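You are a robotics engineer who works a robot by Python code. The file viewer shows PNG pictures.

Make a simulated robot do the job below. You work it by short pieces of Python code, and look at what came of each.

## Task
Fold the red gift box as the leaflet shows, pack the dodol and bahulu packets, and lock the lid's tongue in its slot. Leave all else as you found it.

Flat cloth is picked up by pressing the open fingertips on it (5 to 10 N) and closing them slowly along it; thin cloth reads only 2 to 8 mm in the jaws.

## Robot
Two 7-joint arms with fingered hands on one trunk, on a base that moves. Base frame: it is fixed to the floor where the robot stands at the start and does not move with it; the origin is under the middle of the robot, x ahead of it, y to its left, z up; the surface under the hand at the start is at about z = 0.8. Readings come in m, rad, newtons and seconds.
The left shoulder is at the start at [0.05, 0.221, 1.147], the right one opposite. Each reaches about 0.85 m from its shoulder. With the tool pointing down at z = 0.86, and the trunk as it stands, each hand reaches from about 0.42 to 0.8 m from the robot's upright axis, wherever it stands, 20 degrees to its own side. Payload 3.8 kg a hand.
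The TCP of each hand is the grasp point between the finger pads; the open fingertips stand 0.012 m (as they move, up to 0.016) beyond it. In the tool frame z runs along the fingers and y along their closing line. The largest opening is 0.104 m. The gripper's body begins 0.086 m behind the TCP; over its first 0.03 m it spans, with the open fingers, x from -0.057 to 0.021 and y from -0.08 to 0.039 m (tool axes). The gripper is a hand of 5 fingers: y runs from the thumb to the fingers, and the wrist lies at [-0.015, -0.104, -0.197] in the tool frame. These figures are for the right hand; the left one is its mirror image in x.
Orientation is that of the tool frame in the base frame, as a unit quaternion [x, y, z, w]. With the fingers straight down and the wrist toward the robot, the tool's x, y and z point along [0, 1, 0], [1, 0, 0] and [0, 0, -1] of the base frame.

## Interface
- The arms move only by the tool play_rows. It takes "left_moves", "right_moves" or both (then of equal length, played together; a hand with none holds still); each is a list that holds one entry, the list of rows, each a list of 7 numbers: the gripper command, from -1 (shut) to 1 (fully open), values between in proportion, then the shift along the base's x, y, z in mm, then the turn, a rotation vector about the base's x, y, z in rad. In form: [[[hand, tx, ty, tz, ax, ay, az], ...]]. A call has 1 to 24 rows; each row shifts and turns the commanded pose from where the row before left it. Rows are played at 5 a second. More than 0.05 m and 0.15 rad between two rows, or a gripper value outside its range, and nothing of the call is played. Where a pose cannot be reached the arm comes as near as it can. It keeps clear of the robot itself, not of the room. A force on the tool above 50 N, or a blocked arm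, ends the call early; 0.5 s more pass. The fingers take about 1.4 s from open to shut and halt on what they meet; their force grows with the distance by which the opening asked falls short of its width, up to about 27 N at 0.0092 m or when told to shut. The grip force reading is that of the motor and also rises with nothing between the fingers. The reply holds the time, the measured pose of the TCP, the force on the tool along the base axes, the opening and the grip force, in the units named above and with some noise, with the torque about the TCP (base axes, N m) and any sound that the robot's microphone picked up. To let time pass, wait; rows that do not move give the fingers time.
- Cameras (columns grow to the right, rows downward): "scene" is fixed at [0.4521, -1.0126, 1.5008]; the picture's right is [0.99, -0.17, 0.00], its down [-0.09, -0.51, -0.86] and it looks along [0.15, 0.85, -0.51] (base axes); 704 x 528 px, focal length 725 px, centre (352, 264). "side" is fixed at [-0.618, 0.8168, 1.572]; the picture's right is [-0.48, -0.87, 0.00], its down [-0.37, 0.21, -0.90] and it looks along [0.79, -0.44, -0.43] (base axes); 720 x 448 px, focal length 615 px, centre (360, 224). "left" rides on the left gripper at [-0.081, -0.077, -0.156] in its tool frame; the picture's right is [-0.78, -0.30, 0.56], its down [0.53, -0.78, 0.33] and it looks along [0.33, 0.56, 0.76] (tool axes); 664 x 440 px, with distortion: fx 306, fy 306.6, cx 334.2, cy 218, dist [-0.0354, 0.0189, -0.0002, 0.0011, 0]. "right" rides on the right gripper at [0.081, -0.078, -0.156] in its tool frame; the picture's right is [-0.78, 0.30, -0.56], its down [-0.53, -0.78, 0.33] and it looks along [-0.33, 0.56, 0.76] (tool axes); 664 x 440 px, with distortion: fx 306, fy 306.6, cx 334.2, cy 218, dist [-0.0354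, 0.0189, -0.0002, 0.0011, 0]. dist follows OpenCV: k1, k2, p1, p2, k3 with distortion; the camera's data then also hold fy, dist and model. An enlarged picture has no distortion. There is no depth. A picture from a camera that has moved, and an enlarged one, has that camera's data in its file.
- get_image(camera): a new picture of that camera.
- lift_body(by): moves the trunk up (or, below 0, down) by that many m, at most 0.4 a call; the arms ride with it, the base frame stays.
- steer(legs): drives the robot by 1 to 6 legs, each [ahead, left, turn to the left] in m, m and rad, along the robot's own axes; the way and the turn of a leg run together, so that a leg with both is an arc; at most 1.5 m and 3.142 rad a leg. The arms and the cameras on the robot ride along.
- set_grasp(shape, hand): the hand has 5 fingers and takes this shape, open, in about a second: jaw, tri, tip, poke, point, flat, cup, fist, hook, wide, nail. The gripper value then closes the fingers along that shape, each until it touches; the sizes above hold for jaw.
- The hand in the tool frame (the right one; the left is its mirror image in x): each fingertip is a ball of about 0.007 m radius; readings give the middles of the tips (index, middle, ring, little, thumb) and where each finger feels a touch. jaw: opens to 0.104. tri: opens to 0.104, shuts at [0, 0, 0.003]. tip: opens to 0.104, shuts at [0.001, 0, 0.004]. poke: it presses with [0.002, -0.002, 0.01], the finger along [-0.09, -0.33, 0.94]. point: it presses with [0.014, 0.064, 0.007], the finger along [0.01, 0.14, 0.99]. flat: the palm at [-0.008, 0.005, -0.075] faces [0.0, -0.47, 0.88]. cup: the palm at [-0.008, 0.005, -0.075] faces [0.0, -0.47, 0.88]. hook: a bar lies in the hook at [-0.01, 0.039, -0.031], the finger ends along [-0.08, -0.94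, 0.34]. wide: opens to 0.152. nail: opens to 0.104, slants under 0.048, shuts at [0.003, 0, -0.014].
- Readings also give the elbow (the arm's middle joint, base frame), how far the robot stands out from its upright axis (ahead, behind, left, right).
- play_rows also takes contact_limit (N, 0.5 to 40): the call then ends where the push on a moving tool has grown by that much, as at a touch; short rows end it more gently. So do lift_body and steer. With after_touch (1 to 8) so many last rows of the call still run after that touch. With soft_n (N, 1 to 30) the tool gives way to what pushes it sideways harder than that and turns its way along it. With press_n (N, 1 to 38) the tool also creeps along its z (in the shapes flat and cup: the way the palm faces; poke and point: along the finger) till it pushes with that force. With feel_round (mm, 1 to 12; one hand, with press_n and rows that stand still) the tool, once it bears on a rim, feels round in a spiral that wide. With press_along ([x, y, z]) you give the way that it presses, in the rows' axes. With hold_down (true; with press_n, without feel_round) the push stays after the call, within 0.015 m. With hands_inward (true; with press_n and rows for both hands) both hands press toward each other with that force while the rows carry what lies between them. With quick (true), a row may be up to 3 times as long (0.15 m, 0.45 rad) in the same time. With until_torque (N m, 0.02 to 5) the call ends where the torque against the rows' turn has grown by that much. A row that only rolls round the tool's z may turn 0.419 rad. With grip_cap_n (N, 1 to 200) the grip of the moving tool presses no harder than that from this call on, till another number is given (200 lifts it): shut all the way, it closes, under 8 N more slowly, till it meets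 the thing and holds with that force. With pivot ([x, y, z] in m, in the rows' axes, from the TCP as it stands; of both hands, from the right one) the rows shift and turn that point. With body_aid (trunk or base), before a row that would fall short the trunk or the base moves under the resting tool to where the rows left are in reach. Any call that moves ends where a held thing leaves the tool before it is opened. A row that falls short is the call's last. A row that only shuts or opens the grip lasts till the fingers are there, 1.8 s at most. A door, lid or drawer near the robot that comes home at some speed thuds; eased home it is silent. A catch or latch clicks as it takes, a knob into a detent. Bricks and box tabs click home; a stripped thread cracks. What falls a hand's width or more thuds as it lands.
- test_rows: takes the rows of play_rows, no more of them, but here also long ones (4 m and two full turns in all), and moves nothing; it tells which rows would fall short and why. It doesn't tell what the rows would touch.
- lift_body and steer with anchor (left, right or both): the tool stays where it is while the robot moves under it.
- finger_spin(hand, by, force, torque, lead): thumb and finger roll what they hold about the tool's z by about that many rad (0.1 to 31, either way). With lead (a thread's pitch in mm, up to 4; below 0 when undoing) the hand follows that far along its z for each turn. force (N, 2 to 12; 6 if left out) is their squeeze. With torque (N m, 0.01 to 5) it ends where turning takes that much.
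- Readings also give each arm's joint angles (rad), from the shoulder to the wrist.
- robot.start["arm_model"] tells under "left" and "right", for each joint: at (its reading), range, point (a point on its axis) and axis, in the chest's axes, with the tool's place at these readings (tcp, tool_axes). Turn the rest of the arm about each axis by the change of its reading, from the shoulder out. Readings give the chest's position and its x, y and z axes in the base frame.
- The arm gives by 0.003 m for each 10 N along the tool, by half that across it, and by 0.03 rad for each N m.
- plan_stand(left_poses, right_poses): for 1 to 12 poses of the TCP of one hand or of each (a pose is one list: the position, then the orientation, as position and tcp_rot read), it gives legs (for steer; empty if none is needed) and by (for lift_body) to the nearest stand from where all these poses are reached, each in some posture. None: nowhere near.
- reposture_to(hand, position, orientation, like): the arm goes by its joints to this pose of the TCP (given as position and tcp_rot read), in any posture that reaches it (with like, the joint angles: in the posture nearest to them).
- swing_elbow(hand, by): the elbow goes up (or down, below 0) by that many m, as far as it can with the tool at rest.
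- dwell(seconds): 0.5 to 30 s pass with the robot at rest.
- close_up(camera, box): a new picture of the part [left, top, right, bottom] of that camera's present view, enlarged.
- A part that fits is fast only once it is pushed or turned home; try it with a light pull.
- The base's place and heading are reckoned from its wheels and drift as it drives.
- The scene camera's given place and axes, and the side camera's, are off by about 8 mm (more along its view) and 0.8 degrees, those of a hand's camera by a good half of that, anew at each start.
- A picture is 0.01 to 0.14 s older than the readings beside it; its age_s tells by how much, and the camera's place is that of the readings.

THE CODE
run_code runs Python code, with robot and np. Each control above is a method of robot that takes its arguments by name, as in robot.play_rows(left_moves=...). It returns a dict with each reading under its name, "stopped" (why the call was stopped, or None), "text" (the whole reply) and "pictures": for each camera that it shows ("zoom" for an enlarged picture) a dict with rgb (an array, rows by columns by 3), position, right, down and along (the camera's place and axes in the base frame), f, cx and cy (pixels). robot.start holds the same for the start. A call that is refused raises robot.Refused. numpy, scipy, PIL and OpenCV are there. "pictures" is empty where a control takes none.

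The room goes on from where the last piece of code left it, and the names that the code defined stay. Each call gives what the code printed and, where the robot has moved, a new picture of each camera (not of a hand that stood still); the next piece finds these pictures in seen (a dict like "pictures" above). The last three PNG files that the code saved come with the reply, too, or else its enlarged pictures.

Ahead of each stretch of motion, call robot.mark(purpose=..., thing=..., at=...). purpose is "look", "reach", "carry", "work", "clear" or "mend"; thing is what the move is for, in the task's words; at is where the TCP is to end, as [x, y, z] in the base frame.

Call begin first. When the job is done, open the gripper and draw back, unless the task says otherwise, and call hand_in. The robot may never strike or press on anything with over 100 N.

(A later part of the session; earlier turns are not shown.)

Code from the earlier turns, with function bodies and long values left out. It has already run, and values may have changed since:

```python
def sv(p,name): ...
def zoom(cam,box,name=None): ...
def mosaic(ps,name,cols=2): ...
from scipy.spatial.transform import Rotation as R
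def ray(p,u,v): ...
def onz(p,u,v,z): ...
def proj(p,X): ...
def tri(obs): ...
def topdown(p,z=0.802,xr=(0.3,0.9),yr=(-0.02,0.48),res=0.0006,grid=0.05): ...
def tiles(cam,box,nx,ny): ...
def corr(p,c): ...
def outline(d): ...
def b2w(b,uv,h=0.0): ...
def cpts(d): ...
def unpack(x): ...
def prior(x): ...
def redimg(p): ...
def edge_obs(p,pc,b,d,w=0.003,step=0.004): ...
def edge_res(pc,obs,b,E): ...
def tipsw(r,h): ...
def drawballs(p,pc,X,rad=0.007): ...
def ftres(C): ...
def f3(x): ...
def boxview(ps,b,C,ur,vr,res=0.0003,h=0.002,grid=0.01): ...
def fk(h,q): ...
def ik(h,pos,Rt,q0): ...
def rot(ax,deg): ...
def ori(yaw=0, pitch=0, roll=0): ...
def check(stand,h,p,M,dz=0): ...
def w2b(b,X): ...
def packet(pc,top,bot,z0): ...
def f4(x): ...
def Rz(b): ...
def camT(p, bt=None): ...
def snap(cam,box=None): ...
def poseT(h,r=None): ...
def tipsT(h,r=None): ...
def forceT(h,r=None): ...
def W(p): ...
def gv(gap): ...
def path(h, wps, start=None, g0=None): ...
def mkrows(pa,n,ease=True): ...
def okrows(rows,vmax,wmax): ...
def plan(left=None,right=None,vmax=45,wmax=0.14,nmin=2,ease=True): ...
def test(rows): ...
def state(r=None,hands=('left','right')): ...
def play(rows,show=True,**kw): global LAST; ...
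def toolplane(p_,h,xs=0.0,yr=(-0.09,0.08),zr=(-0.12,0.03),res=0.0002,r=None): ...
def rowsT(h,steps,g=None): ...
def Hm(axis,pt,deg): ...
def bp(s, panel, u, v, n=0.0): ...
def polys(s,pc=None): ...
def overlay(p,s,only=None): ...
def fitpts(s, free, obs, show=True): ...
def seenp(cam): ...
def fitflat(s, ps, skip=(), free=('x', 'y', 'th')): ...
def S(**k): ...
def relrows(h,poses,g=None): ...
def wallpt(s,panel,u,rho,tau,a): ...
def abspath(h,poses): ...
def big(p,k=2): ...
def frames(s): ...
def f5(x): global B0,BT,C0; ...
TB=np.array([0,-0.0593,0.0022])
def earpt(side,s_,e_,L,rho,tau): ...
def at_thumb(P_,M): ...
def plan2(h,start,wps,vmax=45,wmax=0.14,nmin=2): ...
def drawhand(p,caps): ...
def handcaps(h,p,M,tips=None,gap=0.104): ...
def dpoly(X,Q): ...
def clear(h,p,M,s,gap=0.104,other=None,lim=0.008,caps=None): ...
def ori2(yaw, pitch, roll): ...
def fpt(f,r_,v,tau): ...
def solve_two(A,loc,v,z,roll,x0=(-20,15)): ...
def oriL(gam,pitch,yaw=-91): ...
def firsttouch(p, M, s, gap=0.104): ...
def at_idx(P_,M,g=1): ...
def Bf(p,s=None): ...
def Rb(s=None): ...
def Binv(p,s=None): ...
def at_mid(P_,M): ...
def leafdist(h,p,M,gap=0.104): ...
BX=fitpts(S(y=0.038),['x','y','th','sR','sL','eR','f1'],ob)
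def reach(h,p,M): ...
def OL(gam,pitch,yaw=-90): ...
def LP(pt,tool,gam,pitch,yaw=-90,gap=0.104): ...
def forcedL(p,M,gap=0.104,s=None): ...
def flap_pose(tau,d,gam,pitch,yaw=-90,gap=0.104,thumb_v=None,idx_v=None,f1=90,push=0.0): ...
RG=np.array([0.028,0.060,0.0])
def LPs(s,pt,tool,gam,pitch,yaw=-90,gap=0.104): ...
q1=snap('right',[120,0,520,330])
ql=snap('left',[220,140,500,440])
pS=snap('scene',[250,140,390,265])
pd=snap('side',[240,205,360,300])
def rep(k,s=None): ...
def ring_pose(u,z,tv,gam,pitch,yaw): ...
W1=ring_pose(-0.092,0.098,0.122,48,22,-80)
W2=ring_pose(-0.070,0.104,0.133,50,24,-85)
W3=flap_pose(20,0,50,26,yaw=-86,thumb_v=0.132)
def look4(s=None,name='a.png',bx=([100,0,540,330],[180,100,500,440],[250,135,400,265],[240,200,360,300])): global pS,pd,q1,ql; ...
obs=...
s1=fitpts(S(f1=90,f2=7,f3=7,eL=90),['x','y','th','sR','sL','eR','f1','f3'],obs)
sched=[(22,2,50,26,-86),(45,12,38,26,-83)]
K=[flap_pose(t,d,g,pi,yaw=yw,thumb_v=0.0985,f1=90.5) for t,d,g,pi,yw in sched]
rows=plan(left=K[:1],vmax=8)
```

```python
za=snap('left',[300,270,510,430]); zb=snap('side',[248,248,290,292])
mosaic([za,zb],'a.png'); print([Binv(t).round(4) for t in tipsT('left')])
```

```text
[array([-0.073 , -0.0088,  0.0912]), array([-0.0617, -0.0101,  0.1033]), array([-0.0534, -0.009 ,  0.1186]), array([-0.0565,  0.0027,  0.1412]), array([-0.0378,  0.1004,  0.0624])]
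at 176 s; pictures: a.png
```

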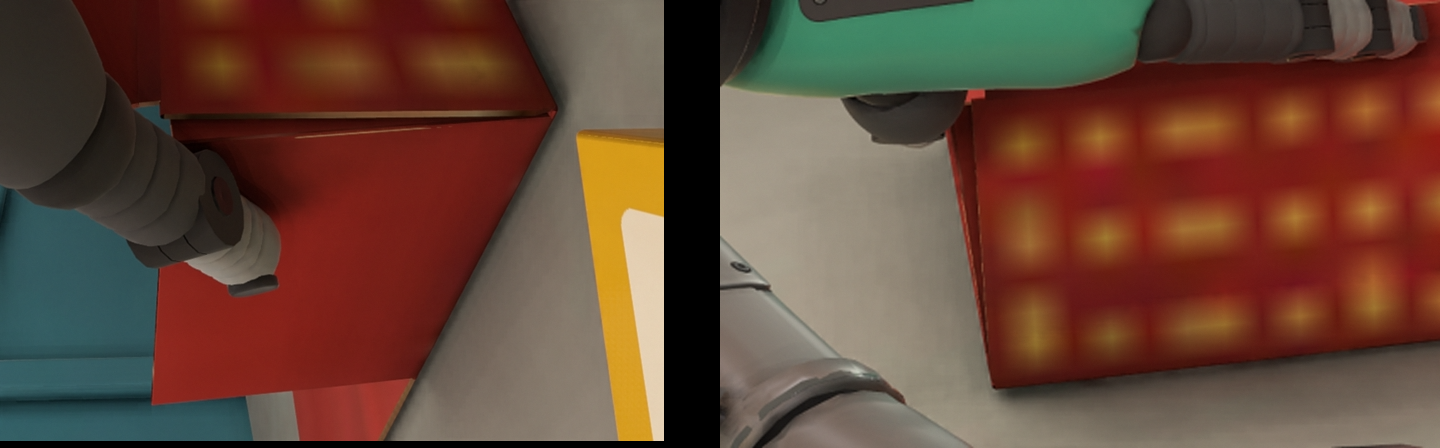

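```python
obs=[(q1,'sL',62.5,166.2,595,163),(q1,'front',-138,-91.5,245,103),(q1,'front',-62.5,-91.5,197,221),(q1,'floor',-56,67.5,379,116),(q1,'eR',-114.9,-152.9,341,100),
(ql,'front',-62.5,-91.5,426,71),(ql,'front',-138,-91.5,329,72),(za,'front',-62.5,91.5,556,109),(za,'front',-138,91.5,162,115),(za,'sL',62.5,166.2,152,404),(za,'sL',62.5,90.5,415,378),
(pS,'front',-62.5,-91.5,237,448),(pS,'sR',62.5,-166.2,494,316),(pS,'sR',62.5,-90.5,495,462),(pS,'inner',-217.2,85.5,338,22),
(zb,'front',-62.5,91.5,274,387),(zb,'front',-138,91.5,252,102),(pd,'inner',-217.2,-85.5,494,81)]
s1=fitpts(S(f1=90,f2=10,f3=10,eL=90,sL=86),['x','y','th','sR','sL','eR','f1','f3'],obs); BX.update(s1)
TJ=np.array([-0.002,-0.0453,-0.0185]); TT=np.array([0,-0.0536,0.0028])
p,M=poseT('left'); print(Binv(p+M@TJ),Binv(p+M@TT))
cj=Binv(p+M@TJ); vwall=cj[1]-cj[2]*np.tan(np.radians(4.3)); print('v for upright',vwall)
def fp(t,d,g,pi,yw,f1=90.5,vw=None):
    k=flap_pose(t,d,g,pi,yaw=yw,thumb_v=0.0985,f1=f1); dv=(vw or vwall)-min(Binv(k[0]+k[1]@TJ)[1],Binv(k[0]+k[1]@TT)[1])
    return (k[0]+Rb()@[0,dv,0],k[1],k[2])
sched=[(30,6,46,26,-85),(45,13,38,26,-83),(65,24,24,23,-80),(82,32,15,21,-77)]
K=[fp(*x) for x in sched]
for k in K: rep(k)
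```

```text
{'x': 0.0825, 'y': 0.0607, 'th': -24.7256, 'sR': 92.0279, 'sL': 85.1865, 'eR': 94.1643, 'f1': 90.1908, 'f3': 12.2587} res mm [-2.1  3.5 -0.7  1.9 -0.8  1.6 -1.4  2.1 -1.7  1.3 -0.9  0.7 -0.5  0.3
  1.3  0.9  2.7  1.   2.3  1.   1.6 -0.6 -0.3 -0.2 -0.4  0.5 -1.6 -0.7
 -0.7  1.1 -0.7  2.3 -0.9  2.8 -1.6  0.6]
[-0.0573  0.0971  0.077 ] [-0.0385  0.0965  0.0639]
v for upright 0.09127481939219297
th [-36.  97.  62.] idx [-68. -12.  93.] ring [-47. -11. 119.] tau (30, 'ring0') sL (92, 'thumb0') {'middle0/inner': -1, 'ring0/inner': -1, 'thumb0/sL': 0, 'thumb1/front': 1, 'thumb1/strip': 1, 'thumb1/inner': 1, 'thumb1/sL': 2, 'thumb0/front': 3} | every row is in reach
th [-35.  97.  61.] idx [-57. -13.  97.] ring [-33. -10. 121.] tau (45, 'middle0') sL (92, 'thumb0') {'middle0/inner': -1, 'thumb0/sL': 0, 'thumb1/inner': 1, 'ring0/inner': 1, 'thumb1/sL': 1, 'index0/inner': 2, 'thumb1/strip': 3} | every row is in reach
th [-36.  98.  59.] idx [-41. -13.  98.] ring [-11.  -8. 115.] tau (63, 'middle0') sL (90, 'thumb0') {'middle0/inner': -2, 'index0/inner': -1, 'thumb1/sL': -1, 'thumb0/sL': -1, 'thumb1/inner': 1, 'ring0/inner': 1} | every row is in reach
th [-36.  99.  53.] idx [-28. -12.  92.] ring [  4.  -6. 104.] tau (81, 'index0') sL (90, 'thumb1') {'index0/inner': -1, 'thumb1/sL': -1, 'thumb0/sL': -1, 'middle0/inner': 0, 'thumb1/inner': 1} | every row is in reach
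at 176 s; pictures: scene, side
```

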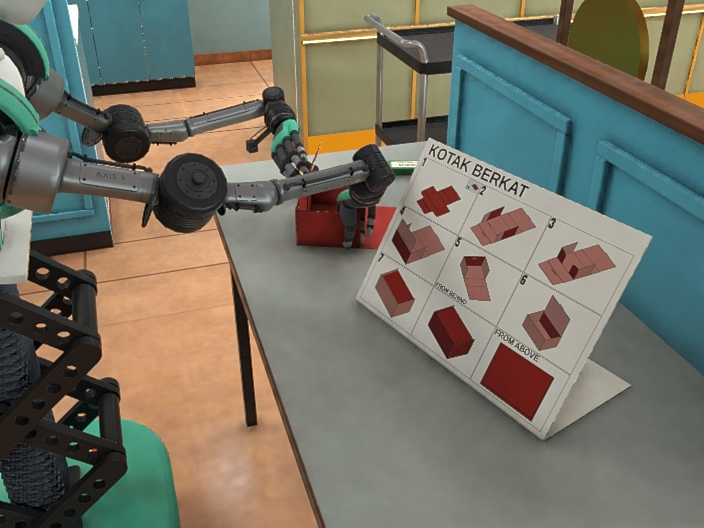

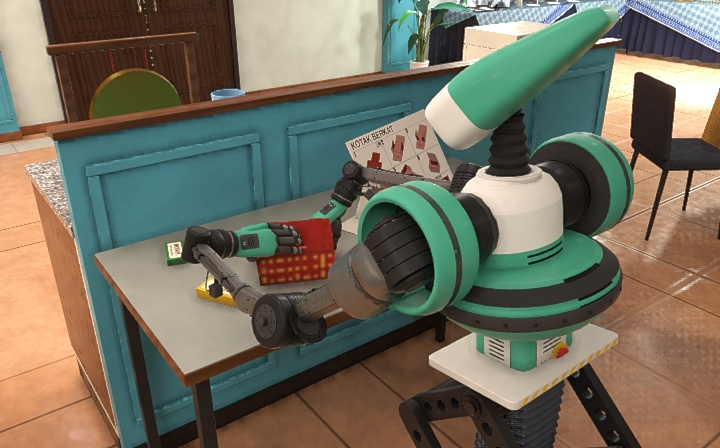

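```python
vwall=0.0917
sched=[(30,7,45,26,-88),(45,14,37,26,-86),(65,24,24,23,-82),(80,32,15,21,-78)]
K=[fp(*x) for x in sched]
rows=plan(left=K,vmax=10,wmax=0.07)
robot.mark(purpose='work',thing='inner flap of the gift box',at=W(K[-1][0]))
play(rows,contact_limit=5)
look4(S(f1=90.5,f2=40,f3=40,eL=90,sL=90))
print([Binv(t).round(4) for t in tipsT('left')])
```

```text
t 179.4 stopped None
  left tcp [0.0744 0.1134 0.0756] y [-0.3  -0.89  0.35] z [ 0.15 -0.41 -0.9 ] F [0.4 1.4 4.1] gap 0.0916 grip 0.1 q [1.182, 0.223, -0.344, 0.642, 1.447, -1.646, -1.84]
     index [0.0519 0.0624 0.0922] thumb [0.0922 0.1623 0.0547]
  right tcp [ 0.0786 -0.0392  0.0108] y [ 0.12  0.99 -0.01] z [-0.05 -0.   -1.  ] F [-1.1  0.2  8.5] gap 0.0045 grip 20.3 q [1.295, 0.091, -0.846, 0.536, 1.401, -1.318, -1.213]
     index [ 0.0762 -0.0306  0.0074] thumb [ 0.078  -0.0431  0.0099]
   ['left_touch: [-, [0.007, 0.0623, 0.0109], -, -, [-0.0003, -0.0498, 0.0041]]', 'right_still pressing with: 9', 'right_touch: [[0.0048, 0.0045, 0.0048], [-0.0095, -0.0003, 0.0014], -, -, [-0.0012, 0.0014, 0.0016]]', "left joints allow a turn about the tool's z of: [0.175, -4.189]"]
[array([-0.0284, -0.0112,  0.0922]), array([-0.0117, -0.0104,  0.0959]), array([ 0.0021, -0.0048,  0.1049]), array([0.0117, 0.006 , 0.1239]), array([-0.0336,  0.0963,  0.0547])]
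at 180 s; pictures: scene, left, side, a.png, b.png
```

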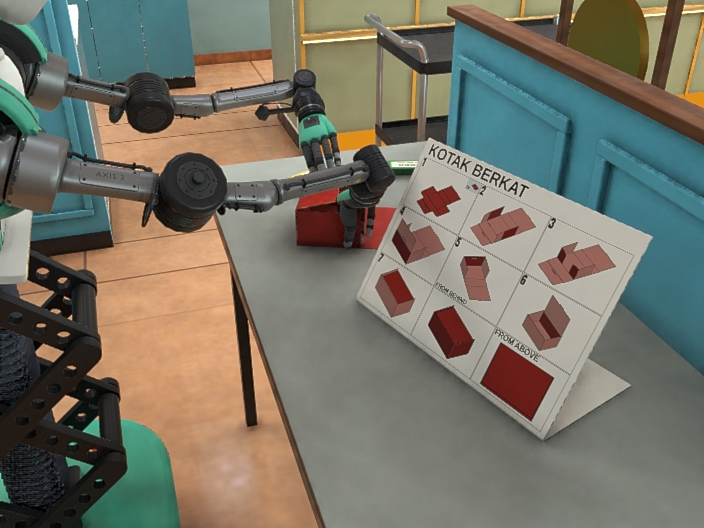

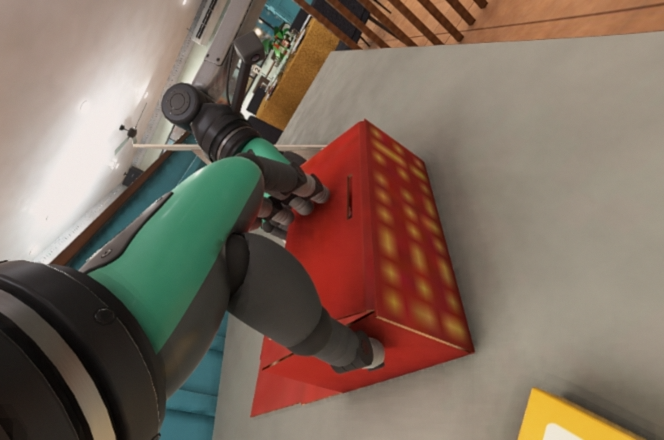

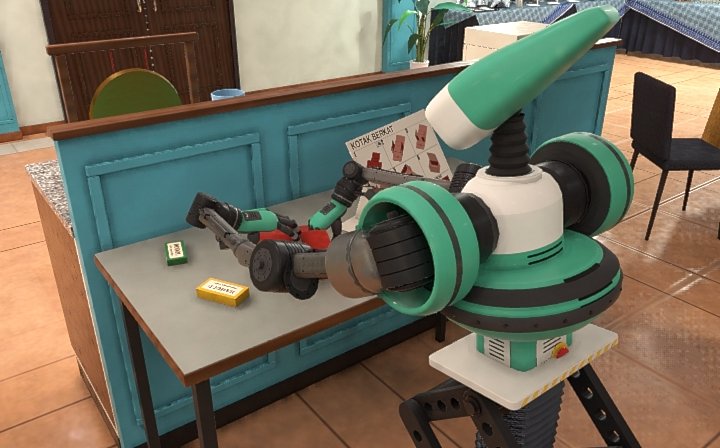

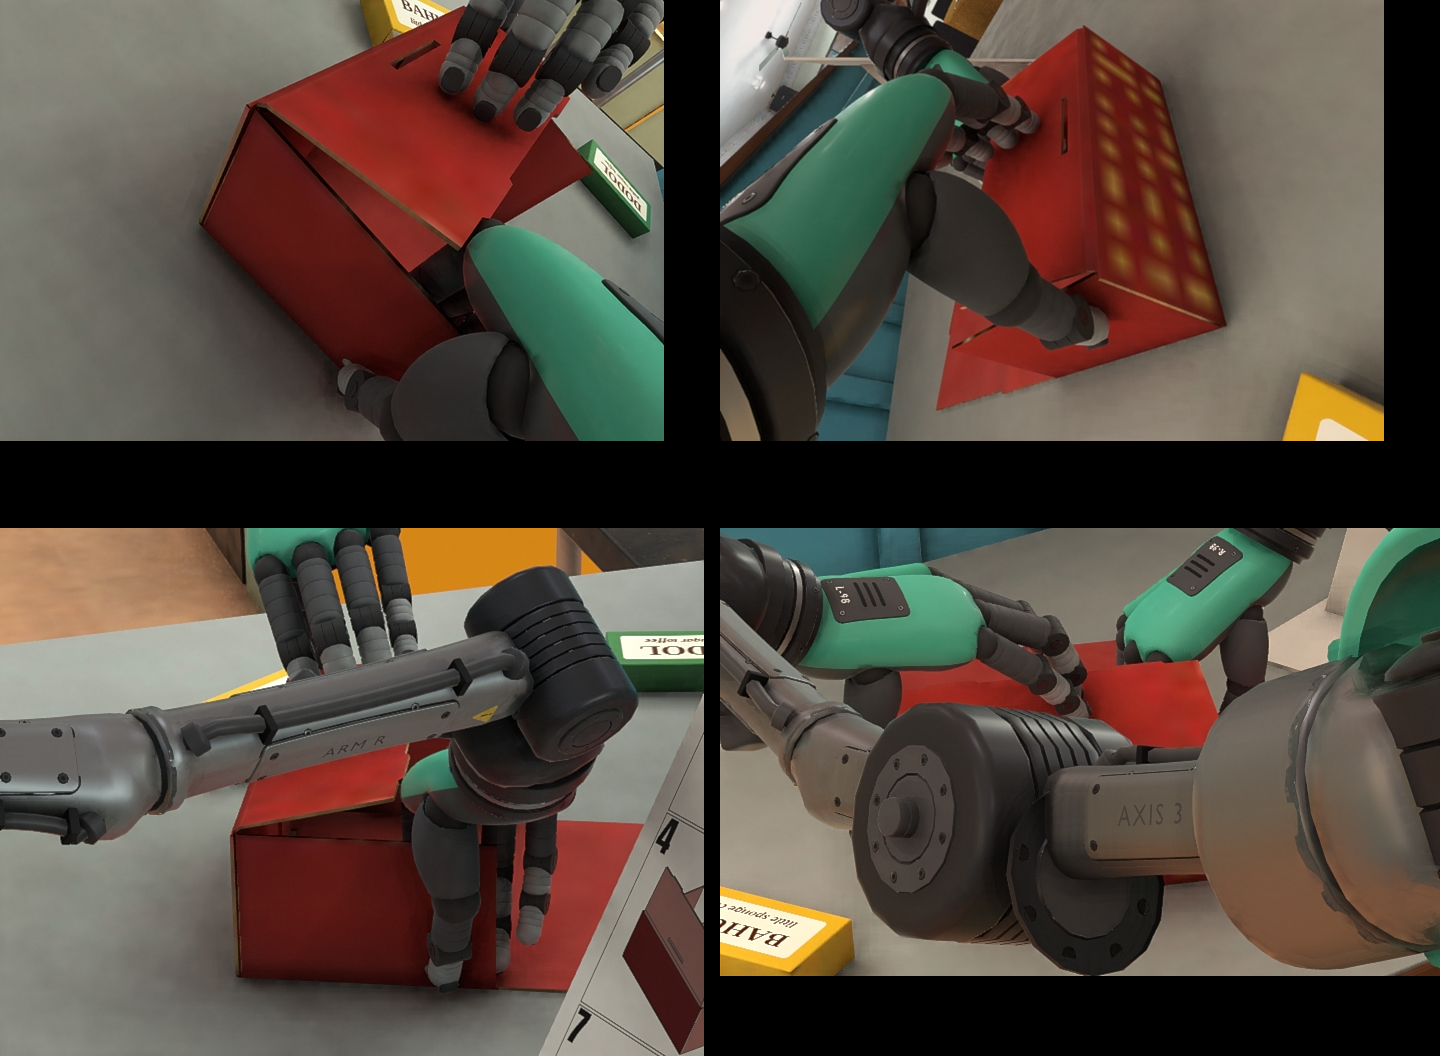

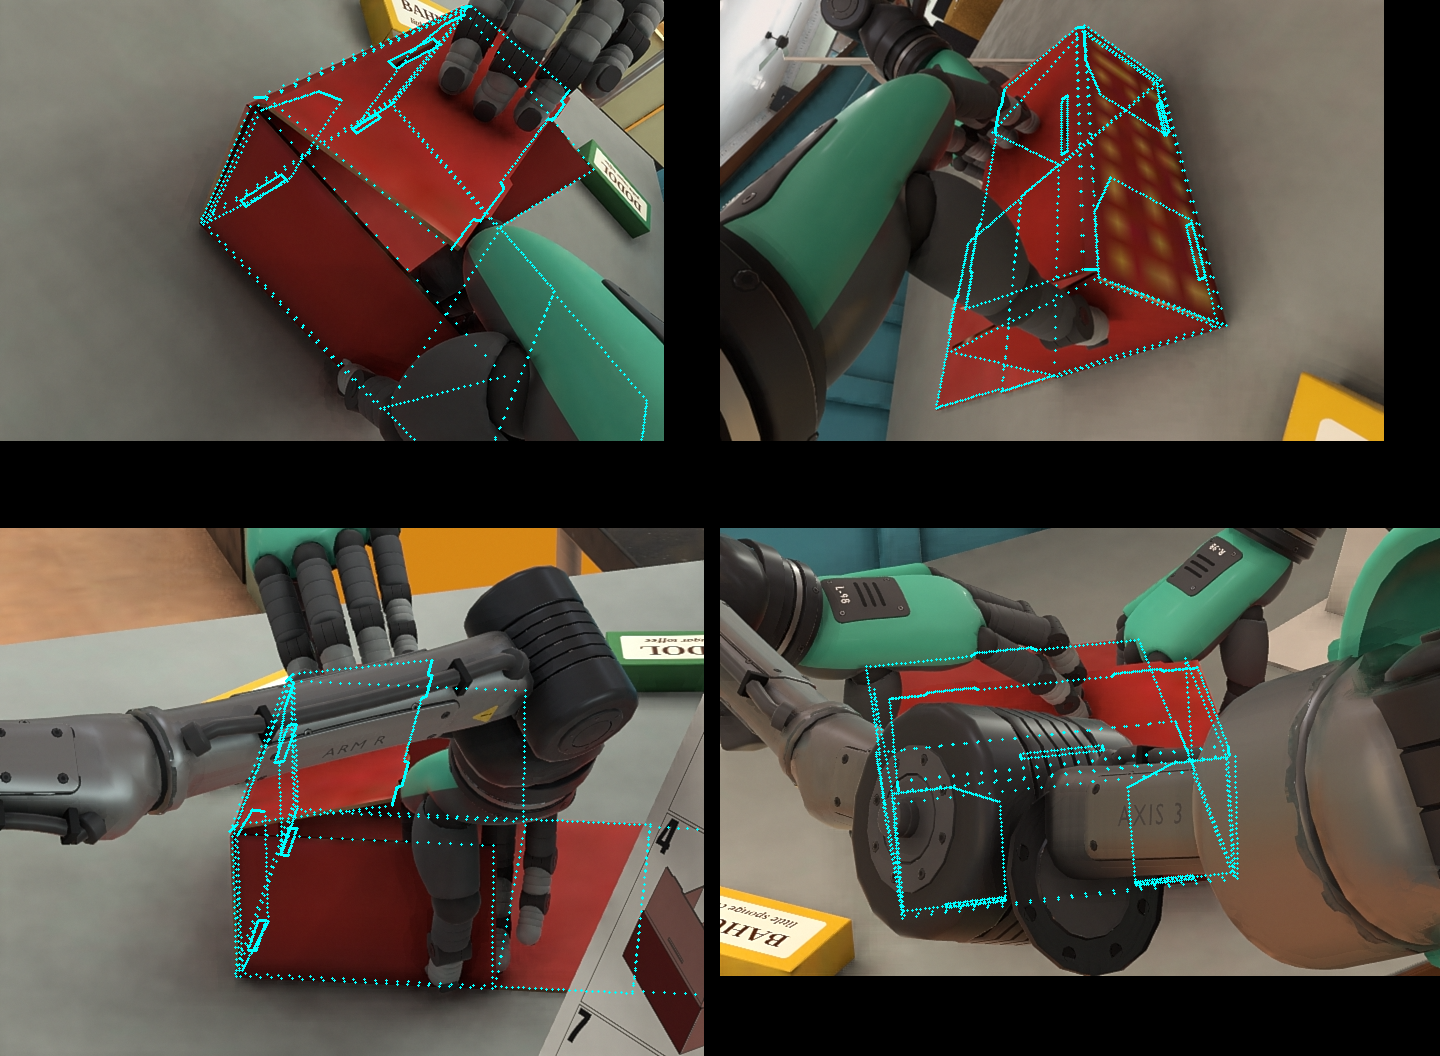

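```python
sched=[(92,36,13,20,-76),(104,39,12,19,-74),(115,41,12,17,-72)]
K=[fp(*x,f1=90) for x in sched]
for k in K: rep(k)
rows=plan(left=K,vmax=6,wmax=0.07)
robot.mark(purpose='work',thing='inner flap of the gift box',at=W(K[-1][0]))
play(rows,contact_limit=5)
look4(S(f1=90.5,f2=57,f3=57,eL=90,sL=90))
print([Binv(t).round(4) for t in tipsT('left')])
```

```text
th [-35.  99.  49.] idx [-23. -11.  86.] ring [ 9. -4. 97.] tau (90, 'index0') sL (90, 'thumb1') {'index0/inner': -1, 'thumb1/sL': -1, 'thumb0/sL': -1, 'thumb1/inner': 1, 'middle0/inner': 2} | every row is in reach
th [-36. 100.  42.] idx [-19. -11.  77.] ring [13. -3. 88.] tau (102, 'index0') sL (91, 'thumb1') {'index0/inner': -1, 'thumb1/sL': -1, 'thumb1/inner': 0, 'thumb0/sL': 1} | every row is in reach
th [-41. 101.  37.] idx [-18. -10.  68.] ring [13. -1. 79.] tau (114, 'index0') sL (92, 'thumb1') {'index0/inner': -1, 'thumb1/inner': -1, 'thumb1/sL': -1, 'thumb1/strip': 1, 'thumb2/strip': 2, 'thumb2/inner': 2, 'thumb0/sL': 2, 'thumb2/sL': 3} | every row is in reach
t 183.8 stopped stopped in row 4 (left hand): the force on the tool changed by as much as was asked; the commanded pose now lies on the row's line, as far along as the tool got
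  left tcp [0.0739 0.1139 0.0785] y [-0.28 -0.9   0.35] z [ 0.15 -0.4  -0.91] F [-2.1  1.6  2.4] gap 0.0922 grip 0.0 q [1.178, 0.223, -0.34, 0.656, 1.443, -1.641, -1.803]
     index [0.0527 0.0624 0.0952] thumb [0.0876 0.1652 0.0567]
  right tcp [ 0.0781 -0.0393  0.0107] y [ 0.13  0.99 -0.01] z [-0.06 -0.   -1.  ] F [-0.1 -0.5  7.8] gap 0.0044 grip 20.4 q [1.297, 0.089, -0.845, 0.531, 1.403, -1.321, -1.215]
     index [ 0.0757 -0.0311  0.007 ] thumb [ 0.0775 -0.0431  0.0098]
   ['left_touch: [-, [0.0094, 0.0599, 0.0117], -, -, [-0.002, -0.051, 0.0038]]', 'right_still pressing with: 9', 'right_touch: [[0.0046, 0.0051, 0.0037], [-0.0096, 0.0004, 0.0013], -, -, [-0.0016, -0.0002, 0.0]]', "left joints allow a turn about the tool's z of: [0.175, -4.189]", "stopped in row 4 (left hand): the force on the tool changed by as much as was asked; the commanded pose now lies on the row's line, as far along as the tool got"]
[array([-0.0277, -0.0109,  0.0952]), array([-0.0104, -0.0084,  0.0968]), array([ 0.0028, -0.0039,  0.1074]), array([0.0125, 0.0071, 0.1262]), array([-0.039 ,  0.097 ,  0.0567])]
at 184 s; pictures: scene, side, a.png, b.png
```

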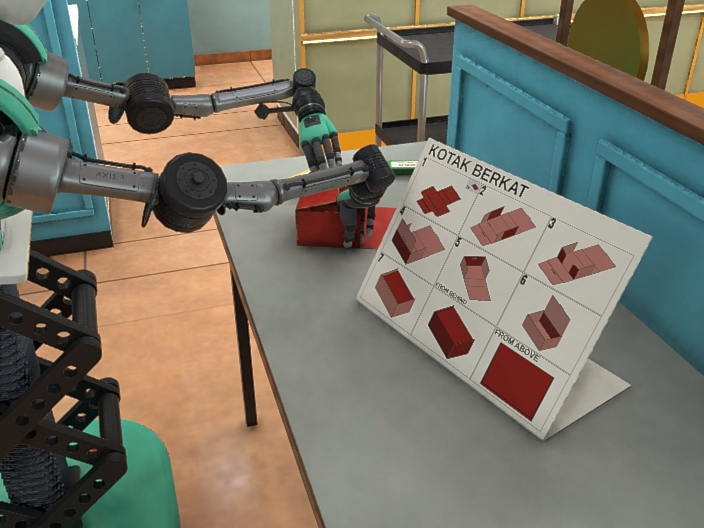

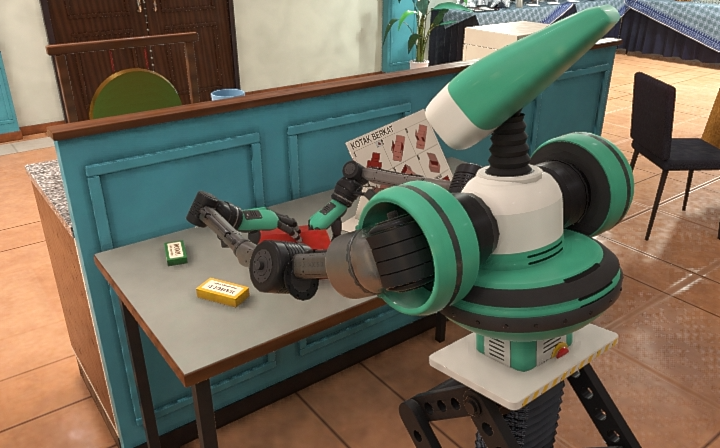

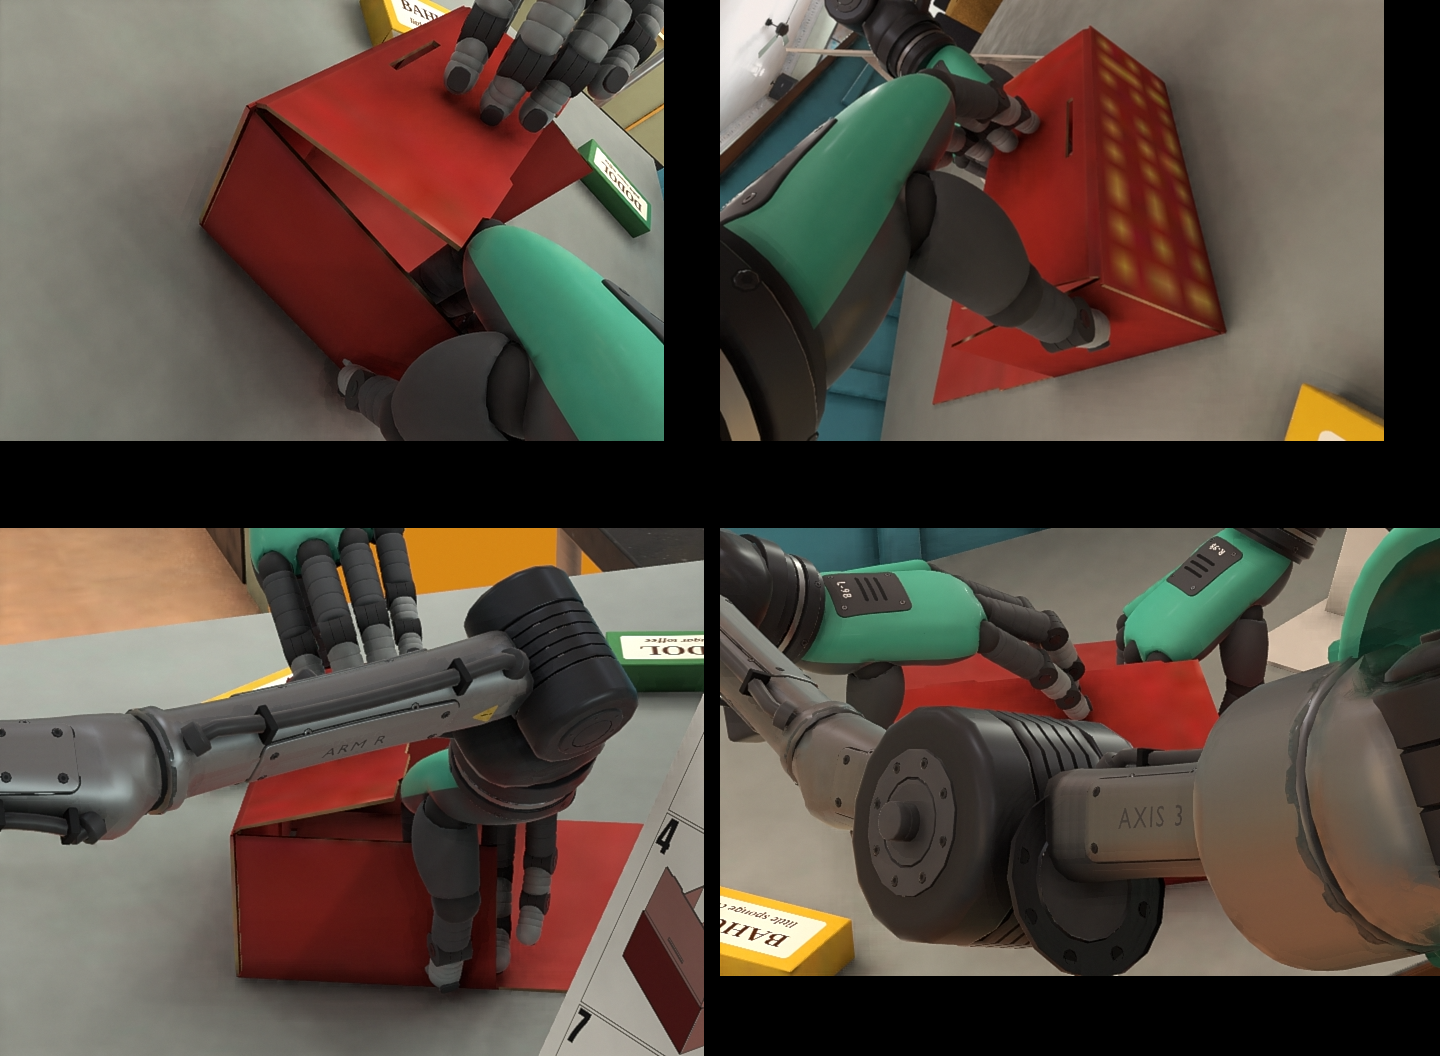

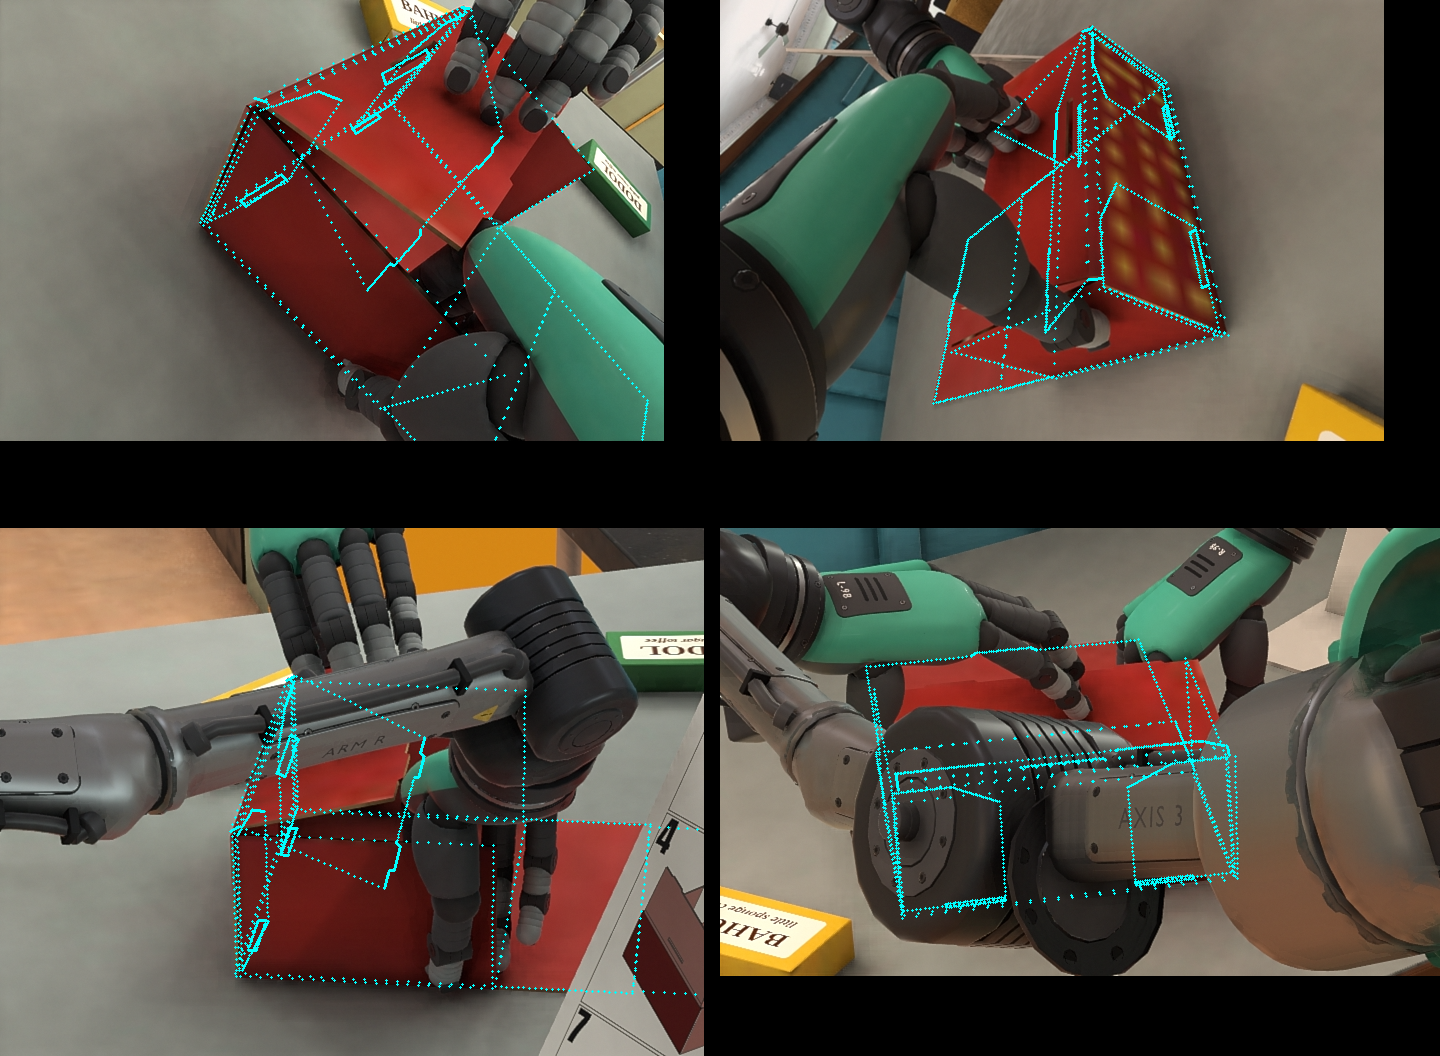

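```python
za=snap('right',[385,120,485,210]); zb=snap('scene',[320,185,365,225]); zc=snap('side',[295,210,345,250]); zd=snap('left',[240,130,330,200])
mosaic([za,zb,zc,zd],'a.png')
print([Binv(t).round(4) for t in tipsT('right')])
print(clear('right',*poseT('right'),S(f1=90.5,f2=40,f3=40),gap=0.004,lim=0.006))
```

```text
[array([ 0.0323, -0.0862,  0.007 ]), array([ 0.0464, -0.085 ,  0.0085]), array([ 0.0615, -0.0801,  0.0093]), array([ 0.0776, -0.0734,  0.0198]), array([ 0.0389, -0.0964,  0.0098])]
{'index0/sR': -4, 'middle0/floor': -3, 'palm/inner': -2, 'middle0/table': -1, 'index0/floor': 0, 'ring0/floor': 0, 'index1/inner': 1, 'ring0/back': 1, 'thumb0/table': 1, 'middle0/sR': 2, 'index0/table': 2, 'ring0/table': 2, 'thumb0/sR': 3, 'thumb0/floor': 5}
at 187 s; pictures: a.png
```

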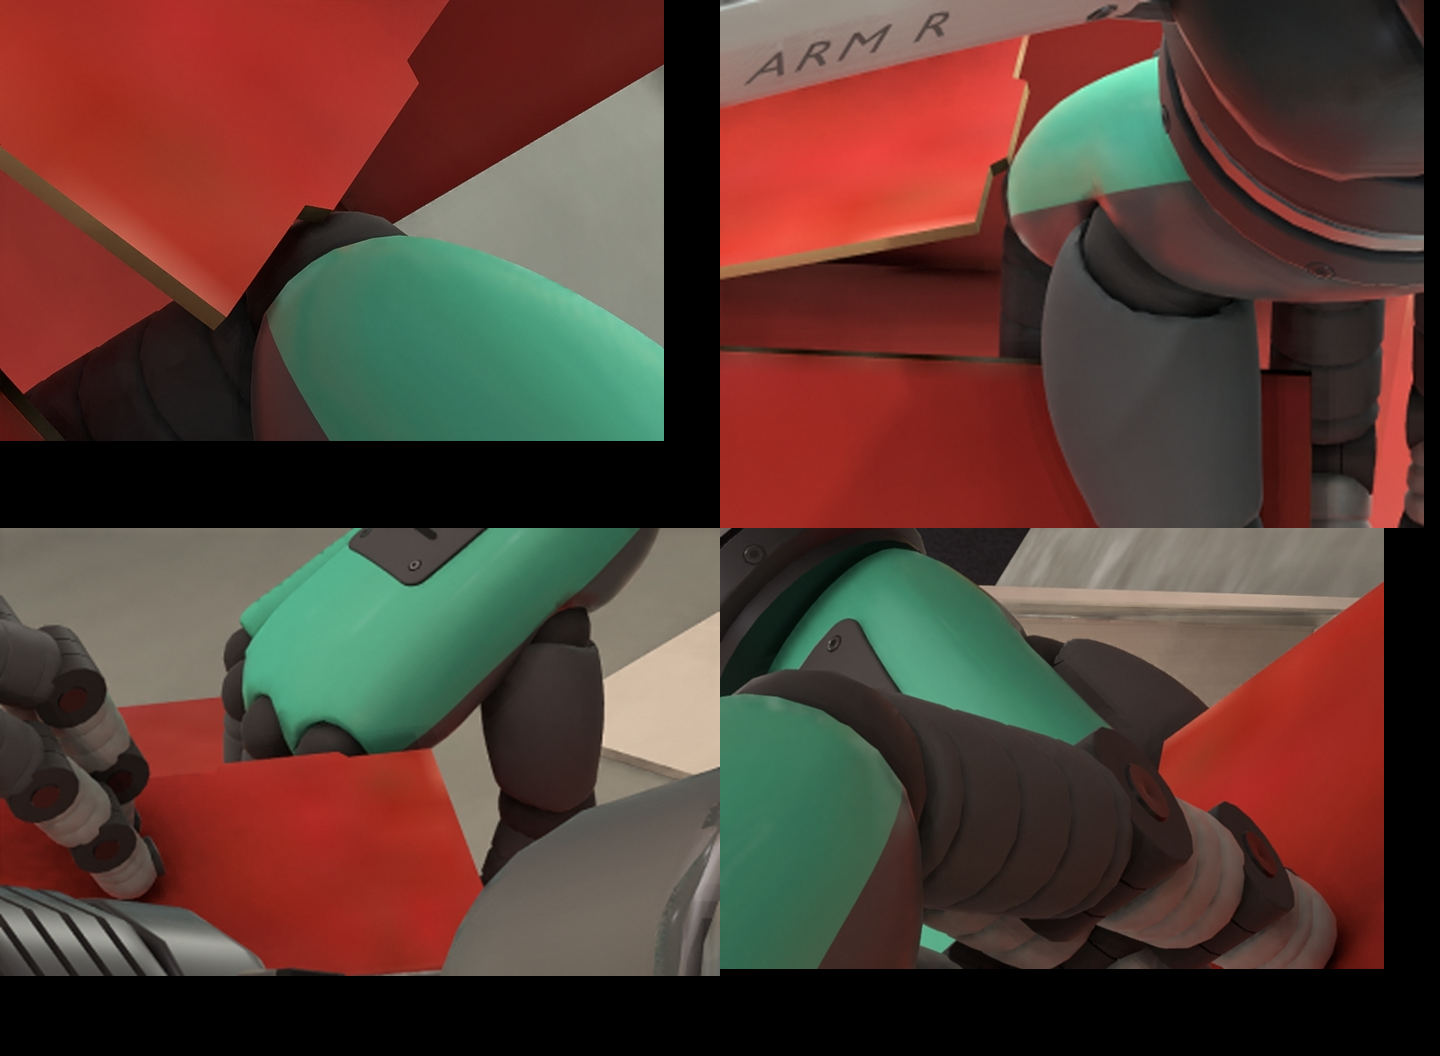

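```python
p,M=poseT('right'); pv=p+M@[-0.003,0.001,0.003]
Mt=rot('z',-17)@rot('y',6)@rot('z',17)@ori(73,-0.3); rv=R.from_matrix(Mt@M.T).as_rotvec(); poses=[]
for f in(0,0.2,0.5,0.8,1,1):
    Q=R.from_rotvec(rv*f).as_matrix(); poses.append((pv+Q@(p-pv)+f*(Rb()@[0.001,0,0]),Q@M))
print(reach('right',*poses[-1])[:100])
for t in(80,90,100): print(clear('right',*poses[-1],S(f1=90.5,f2=t/2,f3=t/2),gap=0.004,lim=0.03).items().__repr__()[:0],{k:v for k,v in clear('right',*poses[-1],S(f1=90.5,f2=t/2,f3=t/2),gap=0.004,lim=0.03).items() if 'inner' in k or 'leaf' in k})
```

```text
every row is in reach
right fingertips at the last pose, as now bent (base frame): [[0.655, 0.201, 0
 {'palm/inner': 6, 'index1/inner': 7, 'wrist/leaflet': 12, 'middle1/inner': 25, 'thumb2/inner': 27, 'thumb3/inner': 27}
 {'index1/inner': 3, 'palm/inner': 9, 'wrist/leaflet': 12, 'middle1/inner': 23, 'thumb2/inner': 25, 'thumb3/inner': 25}
 {'index1/inner': 4, 'wrist/leaflet': 12, 'palm/inner': 19, 'index0/inner': 20, 'middle1/inner': 23, 'middle0/inner': 27, 'thumb2/inner': 28, 'thumb1/inner': 29, 'thumb3/inner': 29}
at 189 s; pictures: scene, side
```

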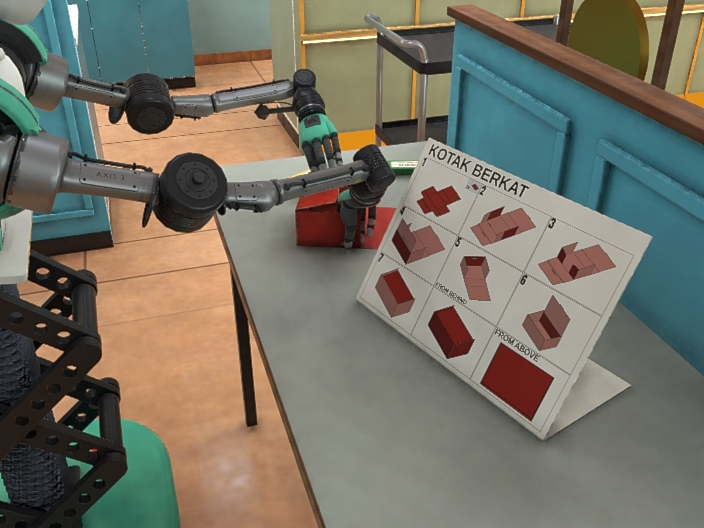

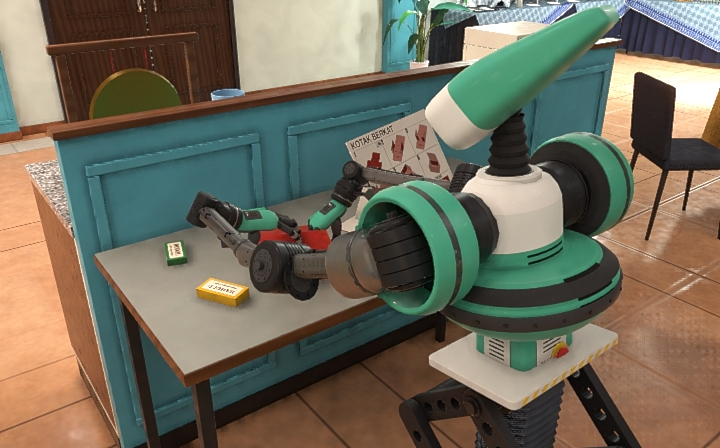

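```python
robot.mark(purpose='work',thing='right side wall of the gift box',at=W(poses[-1][0]))
play(relrows('right',poses),press_n=6,press_along=[0,0,-1],grip_cap_n=9,hold_down=True)
za=snap('right',[385,120,485,210]); look4(S(f1=90.5,f2=40,f3=40,eL=90,sL=90)); mosaic([za,overlay(ql,S(f1=90.5,f2=40,f3=40,eL=90,sL=90)),overlay(pS,S(f1=90.5,f2=40,f3=40,eL=90,sL=90)),overlay(q1,S(f1=90.5,f2=40,f3=40,eL=90,sL=90))],'b.png')
```

```text
t 190.4 stopped None
  left tcp [0.0758 0.1132 0.0785] y [-0.27 -0.9   0.34] z [ 0.15 -0.39 -0.91] F [0.1 0.5 0.9] gap 0.0916 grip 0.1 q [1.176, 0.225, -0.342, 0.661, 1.44, -1.635, -1.798]
     index [0.0549 0.0615 0.0949] thumb [0.0915 0.1629 0.0578]
  right tcp [ 0.0791 -0.0392  0.0109] y [ 0.28  0.96 -0.01] z [-0.1   0.02 -0.99] F [-1.1  0.5  6.7] gap 0.0043 grip 9.3 q [1.243, 0.143, -0.836, 0.661, 1.374, -1.267, -1.0]
     index [ 0.0756 -0.0316  0.0091] thumb [ 0.0772 -0.0455  0.0093]
   ['left_touch: [-, [0.0084, 0.0602, 0.0113], -, -, [-0.0013, -0.0502, 0.0036]]', 'right_still pressing with: 6', 'right_touch: [[0.0053, 0.0022, 0.0032], [-0.0113, 0.0013, 0.0053], [-0.0308, 0.0027, 0.0087], -, [-0.0013, -0.0005, 0.0029]]', "right joints allow a turn about the tool's z of: [2.443, 0.0]"]
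at 191 s; pictures: scene, right, side, a.png, b.png
```

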